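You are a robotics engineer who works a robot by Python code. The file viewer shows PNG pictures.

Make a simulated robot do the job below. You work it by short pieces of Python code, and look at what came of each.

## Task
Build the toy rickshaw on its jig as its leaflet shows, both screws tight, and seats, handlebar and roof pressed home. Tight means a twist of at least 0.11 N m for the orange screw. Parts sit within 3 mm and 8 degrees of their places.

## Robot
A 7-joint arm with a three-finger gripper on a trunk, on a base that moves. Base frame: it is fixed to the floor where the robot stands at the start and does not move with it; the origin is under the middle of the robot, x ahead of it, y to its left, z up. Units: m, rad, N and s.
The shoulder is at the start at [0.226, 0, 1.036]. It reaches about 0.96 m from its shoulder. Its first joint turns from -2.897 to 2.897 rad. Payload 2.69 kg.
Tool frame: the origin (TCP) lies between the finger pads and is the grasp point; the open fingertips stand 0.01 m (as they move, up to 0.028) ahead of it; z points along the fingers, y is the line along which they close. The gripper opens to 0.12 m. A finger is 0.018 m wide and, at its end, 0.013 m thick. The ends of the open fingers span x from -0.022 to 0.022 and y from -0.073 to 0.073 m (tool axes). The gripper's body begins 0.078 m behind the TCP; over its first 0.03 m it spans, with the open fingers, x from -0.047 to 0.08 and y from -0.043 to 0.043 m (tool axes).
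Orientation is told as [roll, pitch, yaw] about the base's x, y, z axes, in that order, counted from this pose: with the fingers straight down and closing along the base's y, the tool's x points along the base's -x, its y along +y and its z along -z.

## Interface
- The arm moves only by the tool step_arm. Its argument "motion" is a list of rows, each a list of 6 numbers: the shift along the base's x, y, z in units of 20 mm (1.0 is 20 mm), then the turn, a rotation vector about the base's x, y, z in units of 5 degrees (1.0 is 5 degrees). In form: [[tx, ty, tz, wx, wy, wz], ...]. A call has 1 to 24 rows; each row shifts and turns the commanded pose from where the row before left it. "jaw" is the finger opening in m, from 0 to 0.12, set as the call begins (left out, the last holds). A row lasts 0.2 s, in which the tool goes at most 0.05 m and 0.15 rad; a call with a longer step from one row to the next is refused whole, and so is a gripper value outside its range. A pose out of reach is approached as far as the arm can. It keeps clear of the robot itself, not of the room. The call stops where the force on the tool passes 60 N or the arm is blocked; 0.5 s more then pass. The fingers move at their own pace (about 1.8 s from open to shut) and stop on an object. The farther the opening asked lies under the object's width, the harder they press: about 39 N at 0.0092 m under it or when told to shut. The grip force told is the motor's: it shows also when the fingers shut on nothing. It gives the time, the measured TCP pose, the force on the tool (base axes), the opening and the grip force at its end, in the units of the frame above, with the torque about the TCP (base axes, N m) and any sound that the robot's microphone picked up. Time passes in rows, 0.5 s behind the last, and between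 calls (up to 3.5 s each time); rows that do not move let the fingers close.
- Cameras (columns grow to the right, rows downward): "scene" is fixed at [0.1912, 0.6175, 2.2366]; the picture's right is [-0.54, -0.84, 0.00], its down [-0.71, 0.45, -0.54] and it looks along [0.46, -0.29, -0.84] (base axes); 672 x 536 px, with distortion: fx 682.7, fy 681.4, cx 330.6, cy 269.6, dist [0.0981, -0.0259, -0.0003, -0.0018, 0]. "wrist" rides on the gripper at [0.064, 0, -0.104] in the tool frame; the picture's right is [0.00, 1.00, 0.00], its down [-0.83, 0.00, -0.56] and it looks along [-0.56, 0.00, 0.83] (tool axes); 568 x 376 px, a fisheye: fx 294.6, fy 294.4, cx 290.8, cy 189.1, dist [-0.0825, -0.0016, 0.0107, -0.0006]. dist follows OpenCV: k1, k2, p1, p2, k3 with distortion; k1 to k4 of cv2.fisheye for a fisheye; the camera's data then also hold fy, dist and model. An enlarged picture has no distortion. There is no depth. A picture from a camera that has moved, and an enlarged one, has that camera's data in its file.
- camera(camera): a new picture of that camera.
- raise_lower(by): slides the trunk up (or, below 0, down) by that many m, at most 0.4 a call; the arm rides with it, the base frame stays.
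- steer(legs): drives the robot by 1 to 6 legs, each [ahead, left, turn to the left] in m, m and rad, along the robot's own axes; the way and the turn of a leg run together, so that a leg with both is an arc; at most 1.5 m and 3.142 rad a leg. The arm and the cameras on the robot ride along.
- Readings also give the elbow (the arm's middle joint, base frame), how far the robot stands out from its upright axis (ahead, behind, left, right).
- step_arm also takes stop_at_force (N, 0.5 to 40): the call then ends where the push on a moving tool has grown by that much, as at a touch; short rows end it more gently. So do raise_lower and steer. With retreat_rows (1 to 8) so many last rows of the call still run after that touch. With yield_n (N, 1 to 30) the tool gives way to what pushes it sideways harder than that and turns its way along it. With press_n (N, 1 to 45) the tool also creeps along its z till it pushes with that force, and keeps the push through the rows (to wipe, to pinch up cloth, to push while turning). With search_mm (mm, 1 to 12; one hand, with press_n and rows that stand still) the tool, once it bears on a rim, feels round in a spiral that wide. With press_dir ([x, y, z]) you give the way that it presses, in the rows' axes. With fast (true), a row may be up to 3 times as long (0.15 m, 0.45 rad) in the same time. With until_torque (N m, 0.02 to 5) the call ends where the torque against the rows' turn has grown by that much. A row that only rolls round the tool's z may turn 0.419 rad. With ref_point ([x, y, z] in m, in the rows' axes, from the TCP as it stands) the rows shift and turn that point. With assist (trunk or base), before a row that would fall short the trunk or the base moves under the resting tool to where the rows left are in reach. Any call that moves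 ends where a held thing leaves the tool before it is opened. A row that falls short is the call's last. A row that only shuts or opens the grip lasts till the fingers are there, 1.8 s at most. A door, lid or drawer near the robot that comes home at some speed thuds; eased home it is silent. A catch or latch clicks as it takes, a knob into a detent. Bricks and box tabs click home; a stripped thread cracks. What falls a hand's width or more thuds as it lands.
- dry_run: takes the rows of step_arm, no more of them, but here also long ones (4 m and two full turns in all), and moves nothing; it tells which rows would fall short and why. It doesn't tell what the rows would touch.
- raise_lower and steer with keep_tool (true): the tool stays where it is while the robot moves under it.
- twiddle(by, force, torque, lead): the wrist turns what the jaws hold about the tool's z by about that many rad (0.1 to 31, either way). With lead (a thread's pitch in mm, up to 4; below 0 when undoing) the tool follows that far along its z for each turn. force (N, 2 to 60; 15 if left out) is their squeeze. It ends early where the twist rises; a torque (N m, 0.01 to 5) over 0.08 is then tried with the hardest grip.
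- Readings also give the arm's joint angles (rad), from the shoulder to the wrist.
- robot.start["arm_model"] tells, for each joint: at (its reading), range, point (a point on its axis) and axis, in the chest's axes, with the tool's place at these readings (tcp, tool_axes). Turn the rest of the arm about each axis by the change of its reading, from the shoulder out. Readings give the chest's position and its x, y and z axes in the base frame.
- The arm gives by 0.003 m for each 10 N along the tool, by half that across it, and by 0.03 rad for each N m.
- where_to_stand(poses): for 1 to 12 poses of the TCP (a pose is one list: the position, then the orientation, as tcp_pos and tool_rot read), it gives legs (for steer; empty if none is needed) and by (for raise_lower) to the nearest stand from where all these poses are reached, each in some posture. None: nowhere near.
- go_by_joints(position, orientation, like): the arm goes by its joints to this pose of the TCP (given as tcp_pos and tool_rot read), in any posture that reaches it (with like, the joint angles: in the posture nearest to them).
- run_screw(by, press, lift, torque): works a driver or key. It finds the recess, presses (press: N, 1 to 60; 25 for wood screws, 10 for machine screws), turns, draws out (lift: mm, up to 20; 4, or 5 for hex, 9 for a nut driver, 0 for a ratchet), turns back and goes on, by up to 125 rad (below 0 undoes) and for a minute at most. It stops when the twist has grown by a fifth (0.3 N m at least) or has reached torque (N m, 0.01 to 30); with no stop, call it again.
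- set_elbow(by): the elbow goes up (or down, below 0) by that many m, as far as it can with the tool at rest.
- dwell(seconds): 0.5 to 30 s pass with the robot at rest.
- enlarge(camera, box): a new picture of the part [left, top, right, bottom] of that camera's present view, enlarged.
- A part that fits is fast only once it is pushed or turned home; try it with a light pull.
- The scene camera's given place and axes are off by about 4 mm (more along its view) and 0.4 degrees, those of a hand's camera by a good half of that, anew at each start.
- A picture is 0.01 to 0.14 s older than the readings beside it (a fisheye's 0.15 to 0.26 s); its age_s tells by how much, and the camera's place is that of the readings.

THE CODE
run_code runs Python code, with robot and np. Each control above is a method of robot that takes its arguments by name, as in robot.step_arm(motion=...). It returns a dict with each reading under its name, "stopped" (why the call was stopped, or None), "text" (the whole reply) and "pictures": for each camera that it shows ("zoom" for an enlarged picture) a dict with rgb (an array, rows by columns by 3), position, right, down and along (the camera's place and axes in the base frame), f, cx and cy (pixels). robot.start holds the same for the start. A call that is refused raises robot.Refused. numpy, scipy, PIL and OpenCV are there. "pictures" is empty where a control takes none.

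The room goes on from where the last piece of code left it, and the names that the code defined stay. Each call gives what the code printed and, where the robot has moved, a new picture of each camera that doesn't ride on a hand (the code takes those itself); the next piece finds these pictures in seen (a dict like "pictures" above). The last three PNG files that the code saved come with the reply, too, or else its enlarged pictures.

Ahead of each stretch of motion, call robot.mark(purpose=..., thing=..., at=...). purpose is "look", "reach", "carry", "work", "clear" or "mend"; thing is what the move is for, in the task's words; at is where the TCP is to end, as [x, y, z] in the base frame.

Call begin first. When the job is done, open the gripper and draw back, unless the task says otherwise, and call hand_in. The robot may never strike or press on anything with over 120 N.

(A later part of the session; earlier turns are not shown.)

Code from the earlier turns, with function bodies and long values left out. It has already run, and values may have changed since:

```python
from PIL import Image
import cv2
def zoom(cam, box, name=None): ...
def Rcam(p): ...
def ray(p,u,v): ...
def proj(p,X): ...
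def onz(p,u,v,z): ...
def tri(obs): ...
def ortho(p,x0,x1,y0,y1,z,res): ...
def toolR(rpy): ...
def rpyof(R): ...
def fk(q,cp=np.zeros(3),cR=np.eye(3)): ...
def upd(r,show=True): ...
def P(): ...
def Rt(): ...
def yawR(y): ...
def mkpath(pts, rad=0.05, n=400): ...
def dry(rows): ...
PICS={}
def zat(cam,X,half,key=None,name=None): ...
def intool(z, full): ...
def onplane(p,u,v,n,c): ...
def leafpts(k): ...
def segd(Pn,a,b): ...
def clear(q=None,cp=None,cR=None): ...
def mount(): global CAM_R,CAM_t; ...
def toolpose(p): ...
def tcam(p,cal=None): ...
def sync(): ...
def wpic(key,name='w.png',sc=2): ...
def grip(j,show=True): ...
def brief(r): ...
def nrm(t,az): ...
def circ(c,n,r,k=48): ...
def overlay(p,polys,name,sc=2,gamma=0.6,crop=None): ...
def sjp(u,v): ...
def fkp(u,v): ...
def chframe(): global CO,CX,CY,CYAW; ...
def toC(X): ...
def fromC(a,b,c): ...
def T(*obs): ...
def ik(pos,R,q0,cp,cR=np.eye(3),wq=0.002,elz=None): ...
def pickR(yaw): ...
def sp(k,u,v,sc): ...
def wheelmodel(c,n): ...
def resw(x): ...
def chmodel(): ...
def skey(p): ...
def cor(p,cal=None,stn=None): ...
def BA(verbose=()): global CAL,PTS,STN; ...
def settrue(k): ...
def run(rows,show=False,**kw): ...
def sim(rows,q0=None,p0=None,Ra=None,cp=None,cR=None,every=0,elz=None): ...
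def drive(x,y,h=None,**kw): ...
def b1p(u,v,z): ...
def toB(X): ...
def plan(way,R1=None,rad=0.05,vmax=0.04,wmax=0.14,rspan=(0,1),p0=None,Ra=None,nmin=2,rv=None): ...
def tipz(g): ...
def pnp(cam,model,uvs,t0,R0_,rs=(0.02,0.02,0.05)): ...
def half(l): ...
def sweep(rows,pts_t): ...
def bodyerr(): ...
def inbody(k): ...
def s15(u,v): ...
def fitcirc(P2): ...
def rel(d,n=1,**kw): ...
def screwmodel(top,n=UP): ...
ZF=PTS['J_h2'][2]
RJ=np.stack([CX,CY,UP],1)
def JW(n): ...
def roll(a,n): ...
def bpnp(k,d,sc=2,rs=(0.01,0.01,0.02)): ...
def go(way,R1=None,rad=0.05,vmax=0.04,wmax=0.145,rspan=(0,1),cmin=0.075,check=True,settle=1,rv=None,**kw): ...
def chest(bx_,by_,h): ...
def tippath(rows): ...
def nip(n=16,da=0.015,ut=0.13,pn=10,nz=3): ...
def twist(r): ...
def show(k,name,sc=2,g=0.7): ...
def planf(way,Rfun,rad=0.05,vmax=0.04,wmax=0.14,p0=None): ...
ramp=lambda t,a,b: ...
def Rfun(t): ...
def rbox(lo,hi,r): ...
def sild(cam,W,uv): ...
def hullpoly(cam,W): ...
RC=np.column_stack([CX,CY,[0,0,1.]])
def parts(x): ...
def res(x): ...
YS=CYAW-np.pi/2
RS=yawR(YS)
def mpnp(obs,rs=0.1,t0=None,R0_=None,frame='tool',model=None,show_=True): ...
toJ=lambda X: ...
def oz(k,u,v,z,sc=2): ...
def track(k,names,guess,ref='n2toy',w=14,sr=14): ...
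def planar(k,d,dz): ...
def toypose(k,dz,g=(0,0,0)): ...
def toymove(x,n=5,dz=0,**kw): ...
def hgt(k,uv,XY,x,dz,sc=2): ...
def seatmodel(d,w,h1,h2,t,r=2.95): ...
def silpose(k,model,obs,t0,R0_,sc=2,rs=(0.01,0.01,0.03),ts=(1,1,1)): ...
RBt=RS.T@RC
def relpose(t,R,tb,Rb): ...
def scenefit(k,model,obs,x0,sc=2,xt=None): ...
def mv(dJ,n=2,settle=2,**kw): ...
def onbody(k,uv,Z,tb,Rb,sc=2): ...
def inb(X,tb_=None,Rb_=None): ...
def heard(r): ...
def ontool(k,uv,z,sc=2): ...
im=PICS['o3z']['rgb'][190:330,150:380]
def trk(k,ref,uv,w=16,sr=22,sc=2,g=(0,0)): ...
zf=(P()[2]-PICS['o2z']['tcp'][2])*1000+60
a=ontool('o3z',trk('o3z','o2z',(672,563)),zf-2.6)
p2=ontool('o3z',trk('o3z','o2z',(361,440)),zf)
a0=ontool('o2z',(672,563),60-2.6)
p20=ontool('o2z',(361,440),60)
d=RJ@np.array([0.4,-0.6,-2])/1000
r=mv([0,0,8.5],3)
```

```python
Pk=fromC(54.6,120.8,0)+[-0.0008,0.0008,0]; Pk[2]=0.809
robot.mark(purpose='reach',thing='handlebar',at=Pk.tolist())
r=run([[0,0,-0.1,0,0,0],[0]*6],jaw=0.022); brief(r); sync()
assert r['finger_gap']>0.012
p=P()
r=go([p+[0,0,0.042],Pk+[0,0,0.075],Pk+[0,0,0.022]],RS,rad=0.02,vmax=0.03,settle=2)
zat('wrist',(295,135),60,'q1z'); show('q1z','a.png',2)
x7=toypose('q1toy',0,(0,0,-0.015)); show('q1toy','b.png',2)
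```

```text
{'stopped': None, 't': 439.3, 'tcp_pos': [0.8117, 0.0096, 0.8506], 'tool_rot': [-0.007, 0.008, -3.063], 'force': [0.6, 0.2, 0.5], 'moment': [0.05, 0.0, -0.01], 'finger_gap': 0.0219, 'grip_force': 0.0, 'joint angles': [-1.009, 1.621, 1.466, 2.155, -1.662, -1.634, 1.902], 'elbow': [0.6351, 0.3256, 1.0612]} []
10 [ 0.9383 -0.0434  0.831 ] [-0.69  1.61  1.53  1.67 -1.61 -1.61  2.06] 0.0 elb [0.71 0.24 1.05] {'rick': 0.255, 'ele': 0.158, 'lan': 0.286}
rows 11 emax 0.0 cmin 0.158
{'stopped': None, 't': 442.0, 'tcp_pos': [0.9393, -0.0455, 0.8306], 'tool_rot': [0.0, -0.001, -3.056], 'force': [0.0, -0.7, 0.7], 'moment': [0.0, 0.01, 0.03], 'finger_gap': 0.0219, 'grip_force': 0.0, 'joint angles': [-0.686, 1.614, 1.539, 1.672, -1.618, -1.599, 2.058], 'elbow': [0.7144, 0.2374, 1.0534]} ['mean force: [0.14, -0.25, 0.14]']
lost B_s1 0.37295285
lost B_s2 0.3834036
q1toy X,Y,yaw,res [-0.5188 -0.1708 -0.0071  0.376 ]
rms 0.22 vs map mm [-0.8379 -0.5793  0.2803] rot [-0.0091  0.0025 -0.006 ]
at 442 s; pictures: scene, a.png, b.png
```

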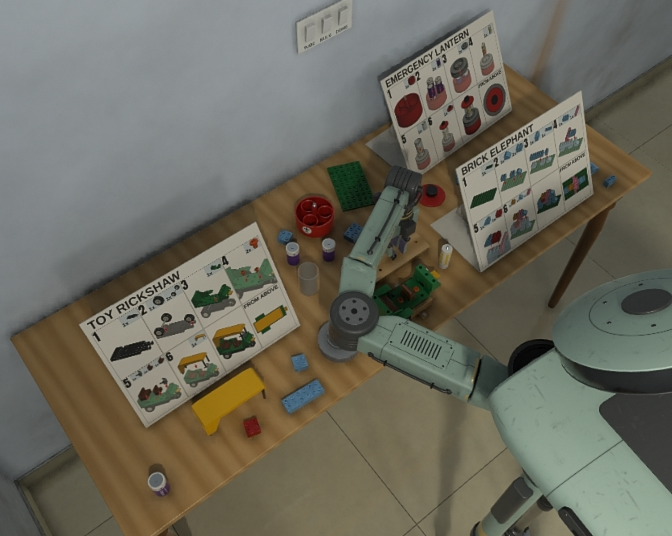

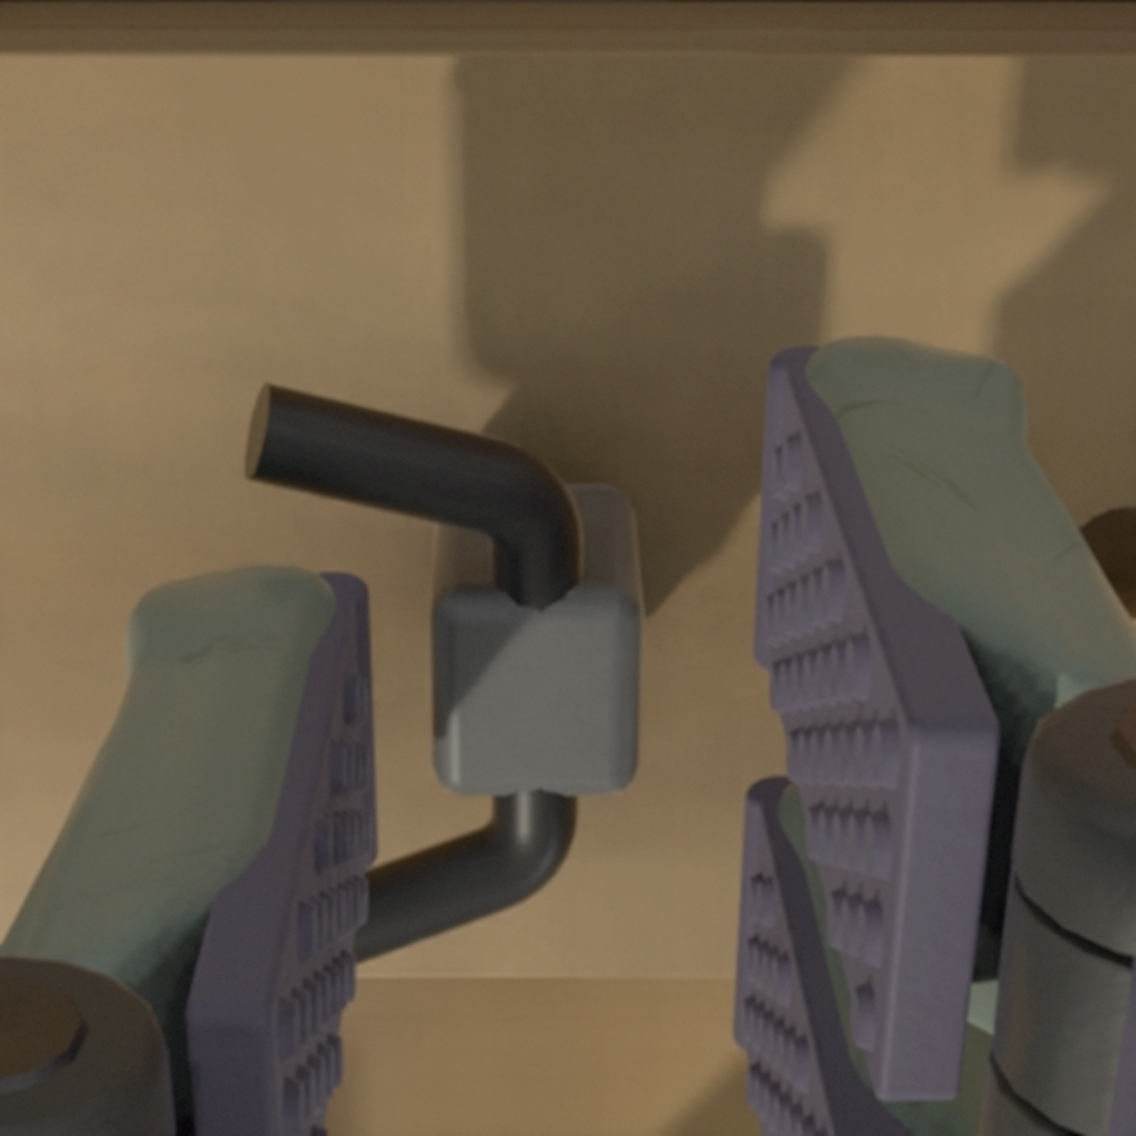

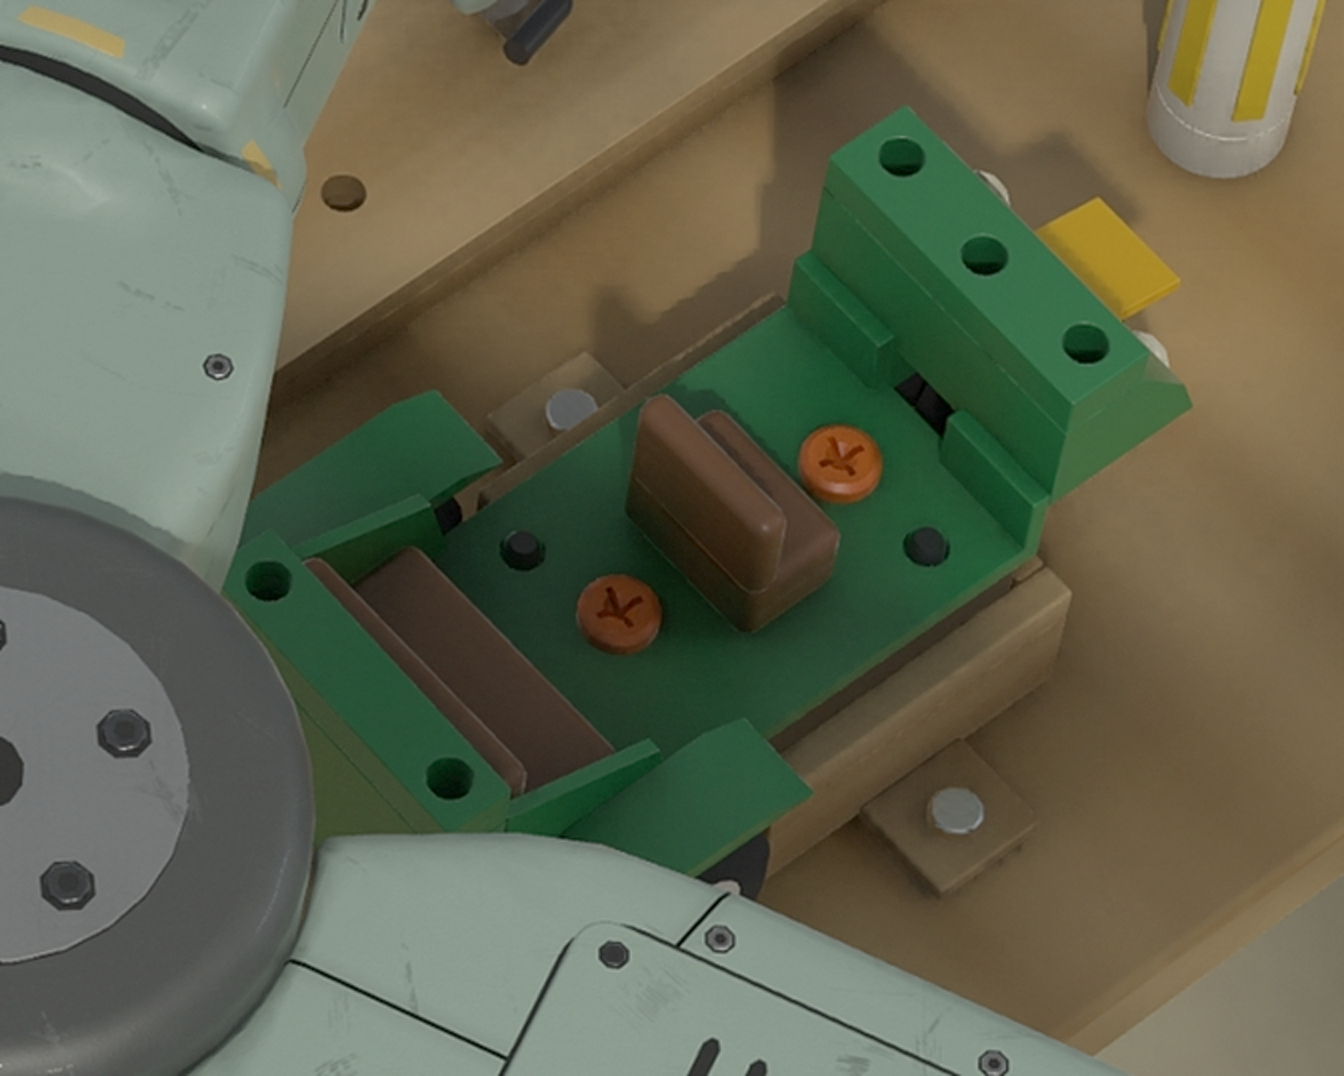

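```python
MH_={'b':rbox([-6.45,-6.45,0],[6.45,6.45,22.0],2)}
tH,RH=silpose('q1z',MH_,{'b':[(433,620),(434,760),(470,793),(600,794),(637,760),(642,620),(636,520),(595,485),(436,540)]},Rt().T@(fromC(54.6,120.8,-20.3)-P()),Rt().T@RC,rs=(0.005,0.005,0.03),ts=(1,1,0.001))
print(toC(P()+Rt()@tH))
print('bar end',ontool('q1z',(259,431),tH[2]*1000-20.3), 'tray edges',ontool('q1z',(540,54),tH[2]*1000),ontool('q1z',(540,978),tH[2]*1000))
for nm,uv in [('single near tip',(360,575)),('double near tip',(785,349)),('double 2nd near tip',(765,779))]: print(nm,ontool('q1z',uv,27))
```

```text
t(tool) mm [-1.843  -1.3713 54.1874] rot [ 0.0093 -0.0025 -0.0073] rms px 0.72
[ 53.4833 120.5763 -18.8333]
bar end [ 14.7738 -17.5488  33.8874] tray edges [31.2753 -1.2616 54.1874] [-34.4449  -0.9403  54.1874]
single near tip [  8.7798 -11.5483  27.    ]
double near tip [21.7764 11.8833 27.    ]
double 2nd near tip [-4.0953 12.186  27.    ]
at 442 s; pictures: none, as the robot has not moved
```

```python
d=Rt()@np.array([-0.0018,-0.0013,0.001])
r=run([list(d/0.02)+[0,0,0]]+[[0,0,-0.0195/4/0.02,0,0,0]]*4+[[0]*6]*2,stop_at_force=3); brief(r); sync()
zat('wrist',(295,135),60,'q2z'); show('q2z','a.png',2)
```

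```text
{'stopped': None, 't': 443.6, 'tcp_pos': [0.9373, -0.0437, 0.8092], 'tool_rot': [0.0, -0.001, -3.056], 'force': [0.1, 0.0, 0.6], 'moment': [0.03, -0.02, -0.04], 'finger_gap': 0.0219, 'grip_force': 0.1, 'joint angles': [-0.693, 1.583, 1.564, 1.679, -1.583, -1.578, 2.058], 'elbow': [0.7139, 0.2406, 1.0426]} ['mean force: [0.38, -0.32, -0.35]']
at 444 s; pictures: scene, a.png
```

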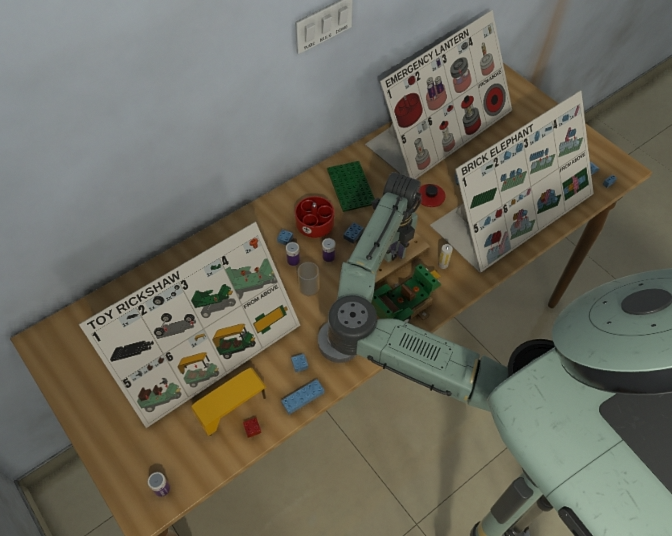

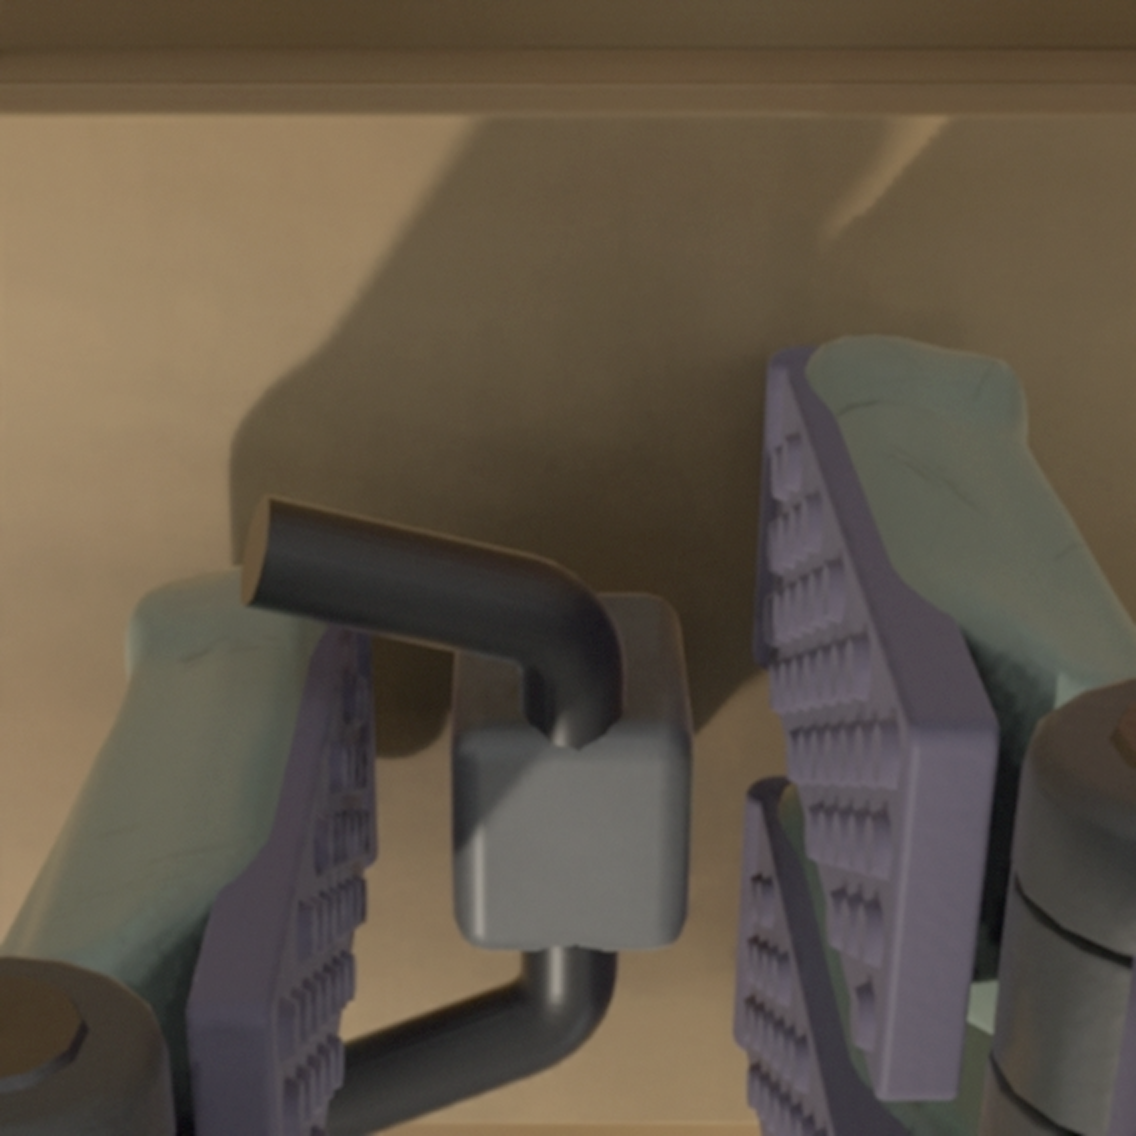

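```python
tH,RH=silpose('q2z',MH_,{'b':[(453,760),(454,900),(500,949),(640,949),(686,900),(692,760),(682,630),(635,593),(454,680)]},np.array([0,0,0.0335]),RH,rs=(0.005,0.005,0.03),ts=(1,1,0.001))
assert abs(tH[0])<0.0012 and abs(tH[1])<0.0012
r=grip(0.0,False); brief(r); sync()
zat('wrist',(295,135),60,'q3z'); show('q3z','b.png',2)
assert 0.009<r['finger_gap']<0.015
RS3=yawR(YS-0.008)
Ph3=JW([52.7-0.5,-0.5,44.4+tH[2]*1000+14])
robot.mark(purpose='carry',thing='handlebar',at=(Ph3-[0,0,0.014]).tolist())
p=P()
rows=[[0,0,0.2,0,0,0],[0,0,0.4,0,0,0]]+plan([[p[0],p[1],Ph3[2]+0.012],Ph3+[0,0,0.015],Ph3],RS3,rad=0.03,vmax=0.025,p0=p+[0,0,0.012])+[[0]*6]*2
sim(rows); assert sim.emax<0.002
r=run(rows); brief(r); sync()
zat('wrist',(295,150),85,'q4z'); show('q4z','a.png',2)
zat('scene',JW([52,0,50]),30,'q4s'); show('q4s','c.png',2)
```

```text
t(tool) mm [-0.2533  0.4904 32.4079] rot [ 0.0041 -0.0047  0.0044] rms px 0.79
{'stopped': None, 't': 444.6, 'tcp_pos': [0.9374, -0.0436, 0.8093], 'tool_rot': [0.006, -0.006, -3.053], 'force': [0.1, -0.2, 0.1], 'moment': [-0.02, -0.01, 0.0], 'finger_gap': 0.013, 'grip_force': 38.8, 'joint angles': [-0.695, 1.58, 1.56, 1.676, -1.588, -1.576, 2.063], 'elbow': [0.7107, 0.2396, 1.0408]} ['mean force: [0.08, 0.46, 0.14]']
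15 [ 0.8177 -0.0522  0.891 ] [-0.84  1.69  1.39  2.07 -1.76 -1.67  1.8 ] 0.0 elb [0.68 0.28 1.09] {'rick': 0.321, 'ele': 0.162, 'lan': 0.389}
rows 16 emax 0.0 cmin 0.157
{'stopped': None, 't': 447.9, 'tcp_pos': [0.815, -0.0538, 0.8943], 'tool_rot': [0.0, -0.001, -3.054], 'force': [-0.2, 0.0, 0.0], 'moment': [-0.04, -0.01, -0.02], 'finger_gap': 0.013, 'grip_force': 39.3, 'joint angles': [-0.838, 1.693, 1.391, 2.084, -1.766, -1.667, 1.78], 'elbow': [0.6783, 0.2782, 1.0898]} ['mean force: [0.23, 0.3, -0.54]']
at 448 s; pictures: scene, b.png, a.png, c.png
```

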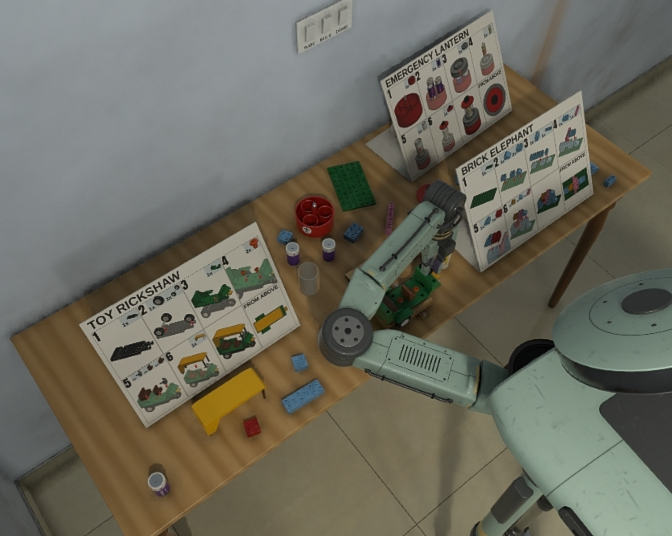

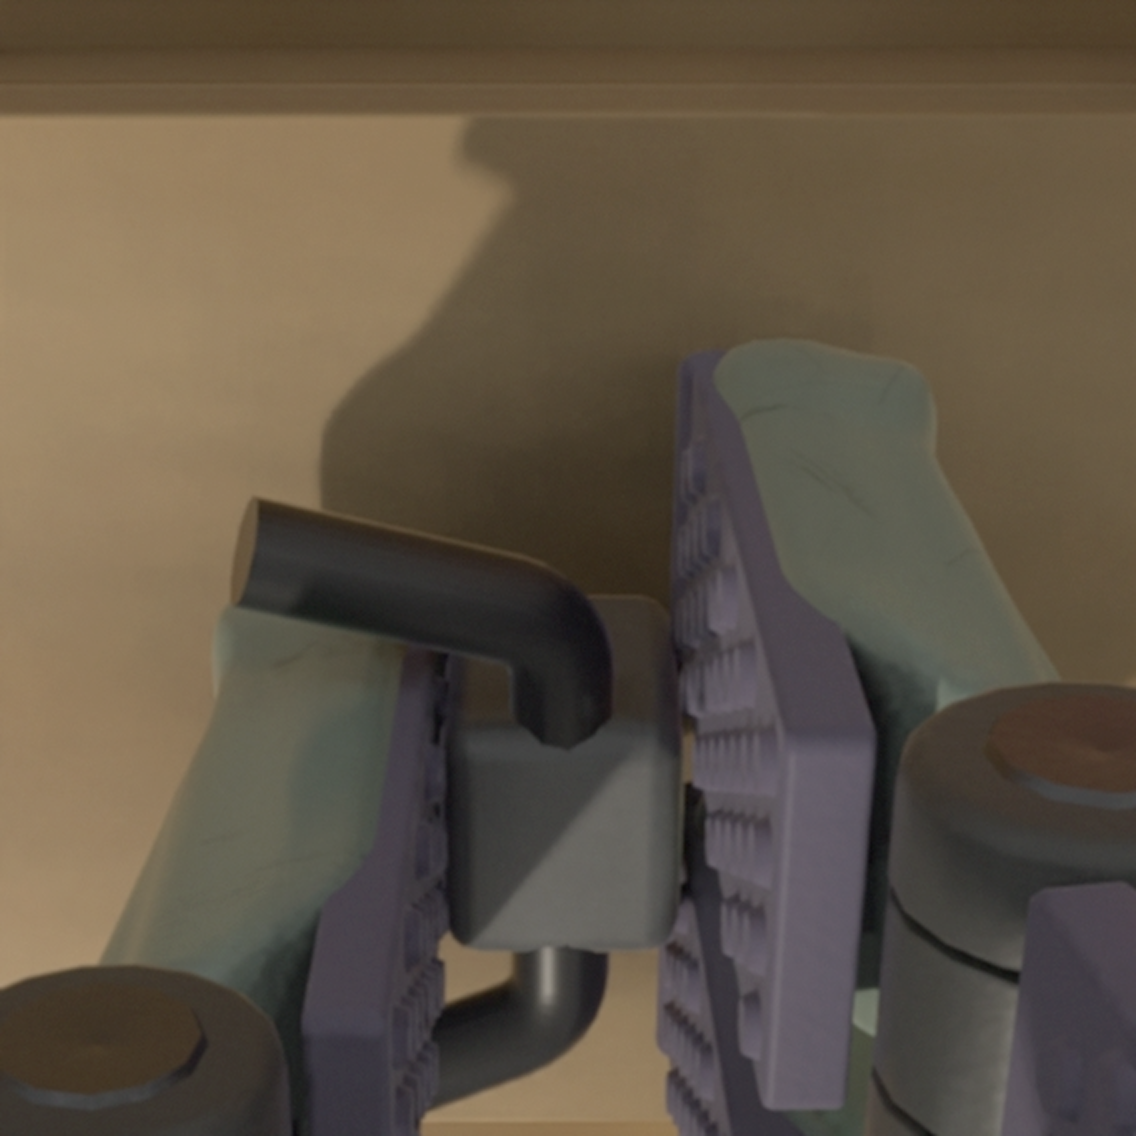

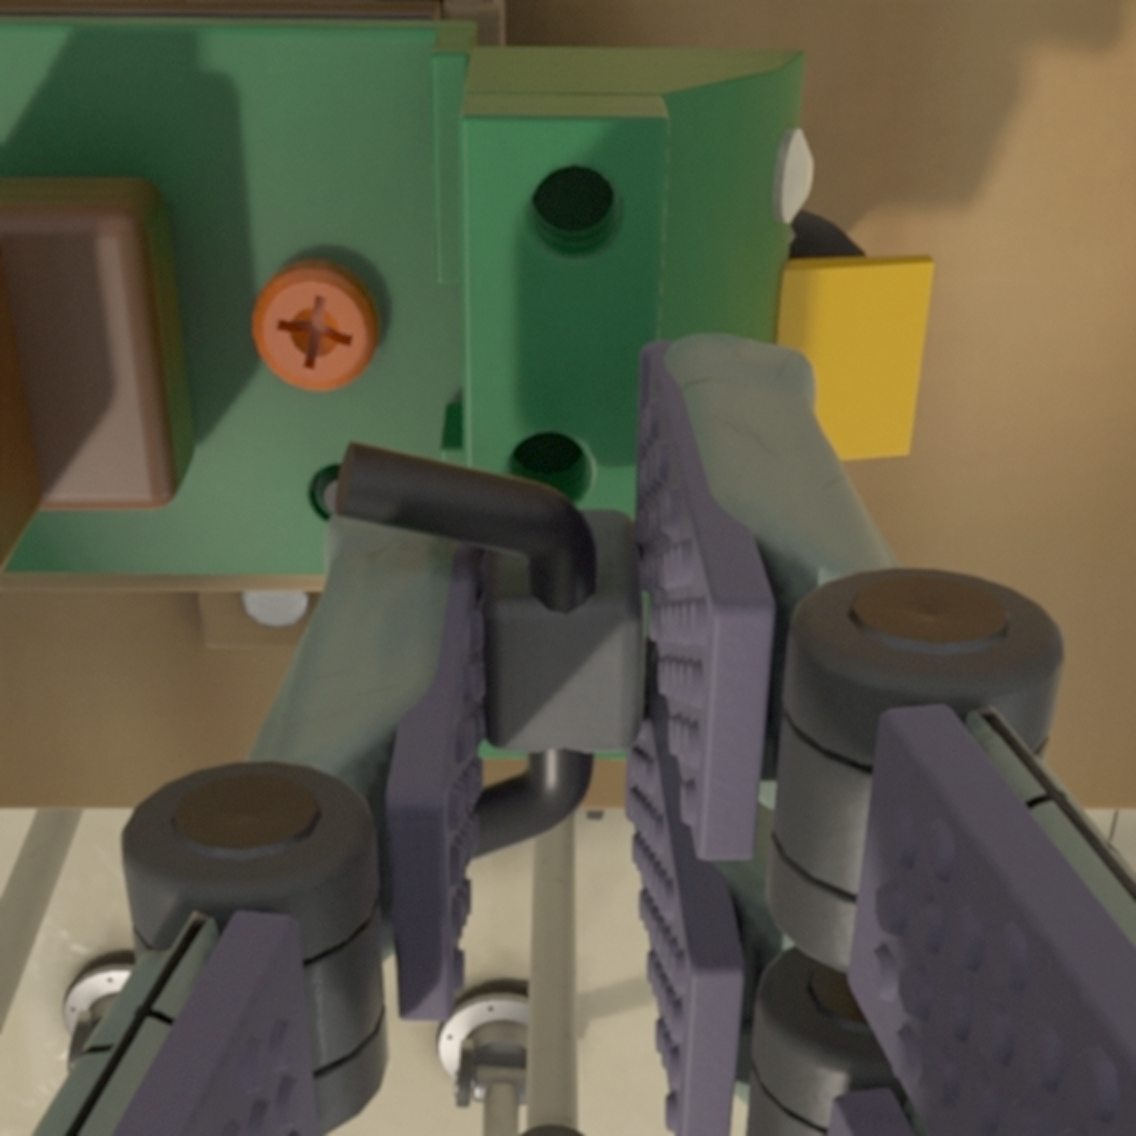

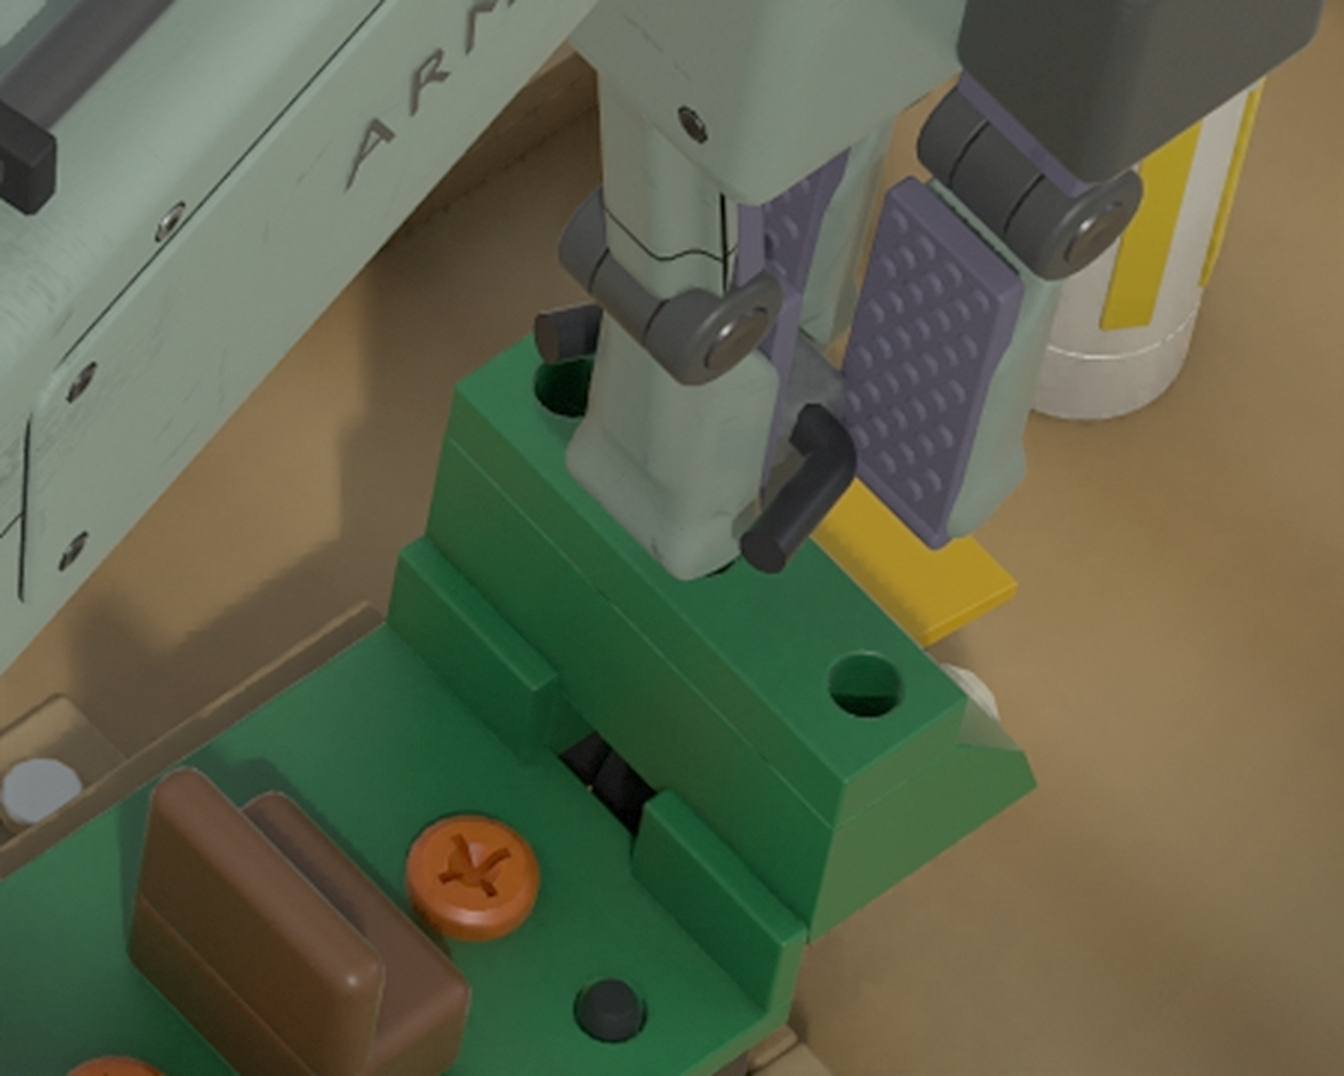

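```python
for zf in (47,48,49,50):
    a=ontool('q4z',(574,211),zf); b=ontool('q4z',(552,471),zf); e1=ontool('q4z',(560,117),zf); e2=ontool('q4z',(505,757),zf)
    print(zf,'D_L',a,'D_M',b,'edges',e1[0],e2[0],'width',e1[0]-e2[0],'mid',(e1[0]+e2[0])/2)
print('expected depth',(P()[2]-ZF)*1000-44.4)
tH,RH=silpose('q4z',MH_,{'b':[(486,700),(520,749),(605,751),(643,700),(634,545),(600,510),(642,610)]},np.array([0,0,0.0333]),RBt,rs=(0.005,0.005,0.01),ts=(1,1,0.0005))
```

```text
47 D_L [26.7723  1.133  47.    ] D_M [ 2.9268 -0.6253 47.    ] edges 34.48118205741456 -28.57526884696082 width 63.05645090437538 mid 2.952956605226868
48 D_L [26.5285  1.1553 48.    ] D_M [ 2.5313 -0.6142 48.    ] edges 34.286461368039284 -29.171016622661234 width 63.45747799070052 mid 2.5577223726890246
49 D_L [26.2848  1.1776 49.    ] D_M [ 2.1359 -0.6031 49.    ] edges 34.09174067866401 -29.766764398361666 width 63.858505077025676 mid 2.162488140151172
50 D_L [26.041  1.2   50.   ] D_M [ 1.7405 -0.592  50.    ] edges 33.89701998928874 -30.36251217406208 width 64.25953216335081 mid 1.7672539076133287
expected depth 47.32091443073771
t(tool) mm [-1.3262 -0.0386 33.8437] rot [0.002  0.0038 0.0094] rms px 0.67
at 448 s; pictures: none, as the robot has not moved
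```

```python
mv([-0.5,2.6,-6],2)
zat('wrist',(295,150),85,'q5z'); show('q5z','a.png',2)
zf=48+(P()[2]-PICS['q4z']['tcp'][2])*1000
a=ontool('q5z',trk('q5z','q4z',(574,211),w=30,sr=40),zf); print(zf,a,'-> middle hole',a-[24.0,1.77,0])
```

```text
{'stopped': None, 't': 448.9, 'tcp_pos': [0.8171, -0.052, 0.8864], 'tool_rot': [0.0, -0.001, -3.054], 'force': [0.0, 0.2, -0.3], 'moment': [0.0, 0.01, -0.03], 'finger_gap': 0.013, 'grip_force': 38.8, 'joint angles': [-0.841, 1.681, 1.405, 2.082, -1.749, -1.662, 1.787], 'elbow': [0.6742, 0.28, 1.0804]} ['mean force: [0.25, 0.07, 0.16]']
43.29805571663532 [23.2284  3.3714 43.2981] -> middle hole [-0.7716  1.6014 43.2981]
at 449 s; pictures: scene, a.png
```

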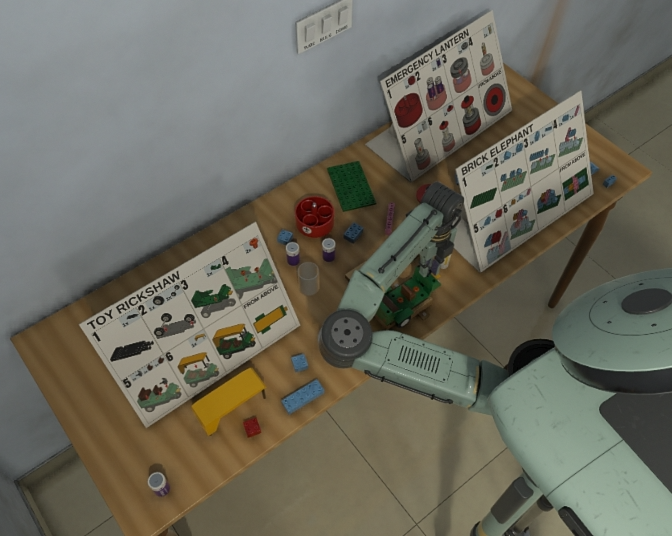

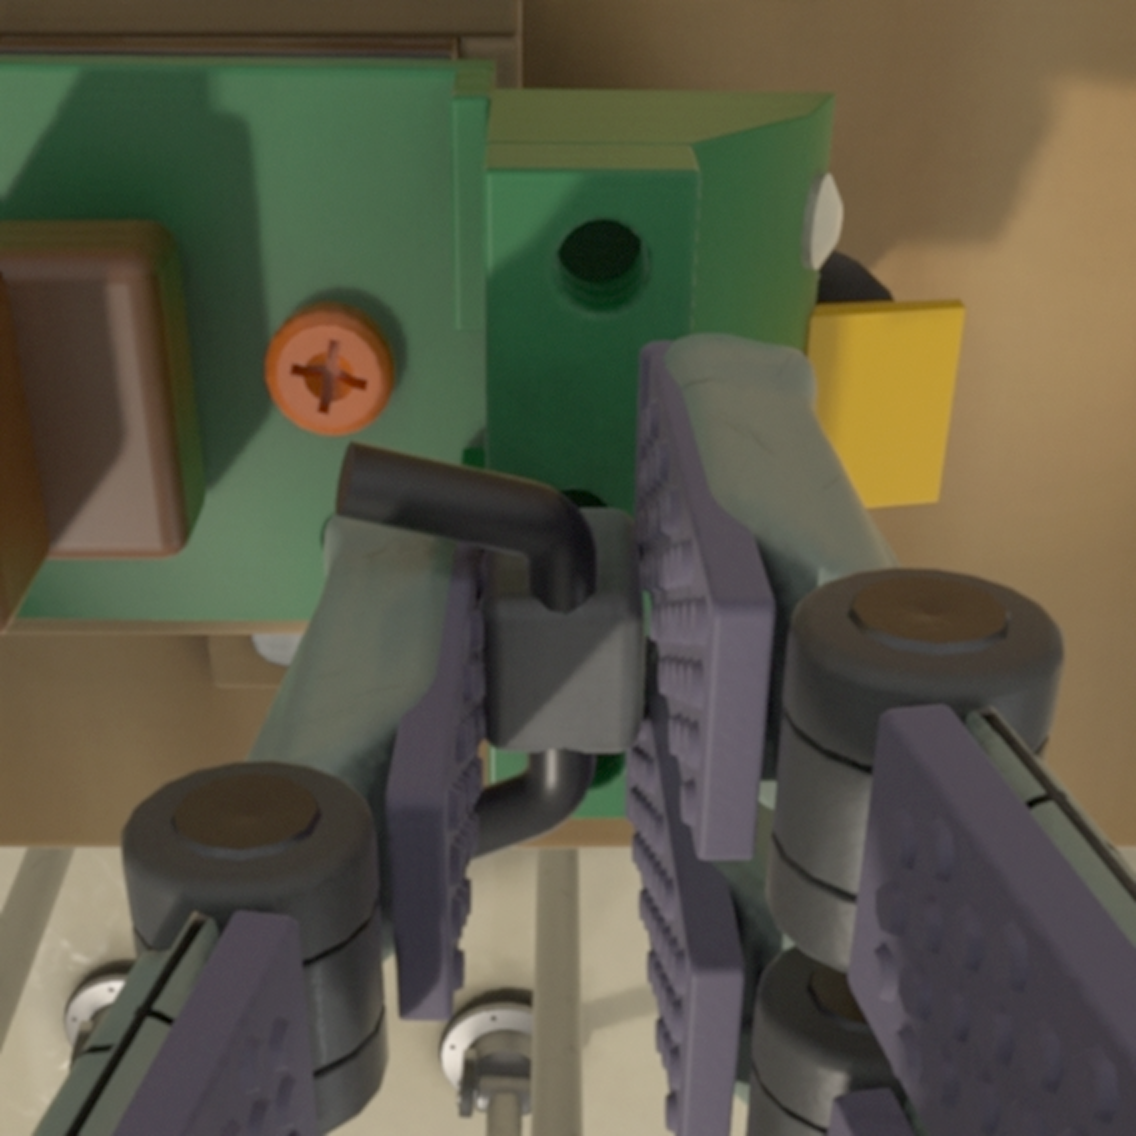

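```python
def dash(k,e1,e2,dl):
    f=lambda z:(ontool(k,e1,z)-ontool(k,e2,z))[0]-63.45
    from scipy.optimize import brentq
    z=brentq(f,15,80); print('depth',round(z,1),'hole x',round((ontool(k,e1,z)+ontool(k,e2,z))[0]/2,2),'hole y',round(ontool(k,dl,z)[1]-1.77,2)); return z
dash('q5z',(590,170),(600,818),(601,267))
mv([1.2,0.6,-2.5],1)
zat('wrist',(295,150),85,'q6z'); show('q6z','a.png',2)
dl=trk('q6z','q5z',(601,267),w=30,sr=30); e1=trk('q6z','q5z',(692,170),w=14,sr=30); print(dl,e1)
```

```text
depth 40.1 hole x -0.01 hole y 1.56
{'stopped': None, 't': 449.6, 'tcp_pos': [0.8173, -0.0514, 0.8834], 'tool_rot': [0.0, -0.001, -3.054], 'force': [-0.4, 1.1, -0.3], 'moment': [0.0, -0.01, -0.01], 'finger_gap': 0.013, 'grip_force': 39.1, 'joint angles': [-0.838, 1.677, 1.41, 2.08, -1.744, -1.66, 1.787], 'elbow': [0.6795, 0.2799, 1.081]} ['mean force: [-0.17, 0.22, -0.06]']
(np.float64(586.9100102707744), np.float64(285.0525353066623)) (np.float64(679.060475051403), np.float64(188.09398948401213))
at 450 s; pictures: scene, a.png
```

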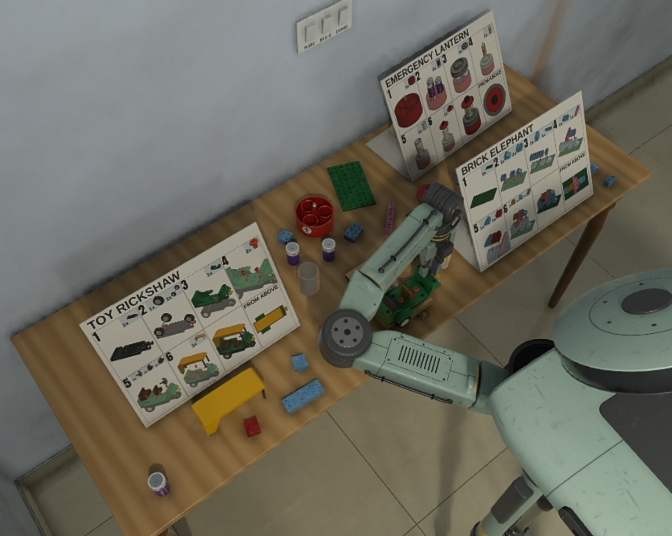

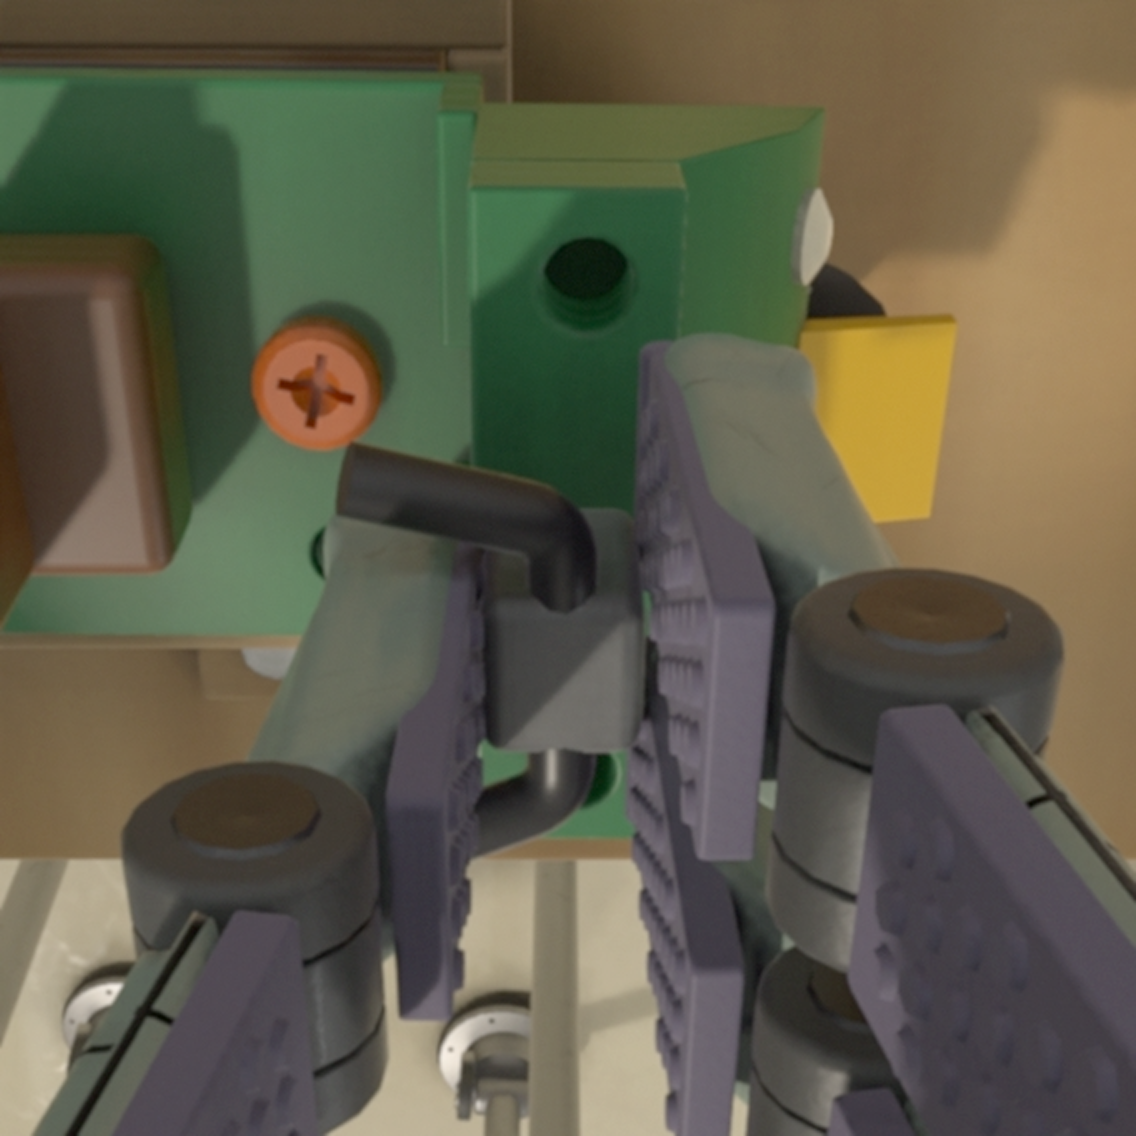

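```python
z=dash('q6z',(590,187),(600,838),dl)
robot.mark(purpose='work',thing="handlebar (press home)",at=(P()-[0,0,0.005]).tolist())
r=run([[0,0,-0.1,0,0,0]]*5+[[0]*6]*2,stop_at_force=12); brief(r); heard(r); sync()
zat('wrist',(295,150),85,'q7z'); show('q7z','a.png',2)
zat('scene',JW([-10,0,15]),48,'q7s'); show('q7s','c.png',2)
```

```text
depth 37.5 hole x -0.76 hole y 0.32
{'stopped': None, 't': 451.2, 'tcp_pos': [0.8174, -0.0519, 0.8773], 'tool_rot': [-0.004, 0.002, -3.054], 'force': [0.0, 0.1, 5.9], 'moment': [0.07, 0.0, 0.0], 'finger_gap': 0.013, 'grip_force': 39.1, 'joint angles': [-0.84, 1.677, 1.431, 2.087, -1.731, -1.641, 1.784], 'elbow': [0.6767, 0.2787, 1.0817]} ['mean force: [-0.34, 0.76, 5.81]', 'heard: snap']
heard: snap
at 451 s; pictures: scene, a.png, c.png
```

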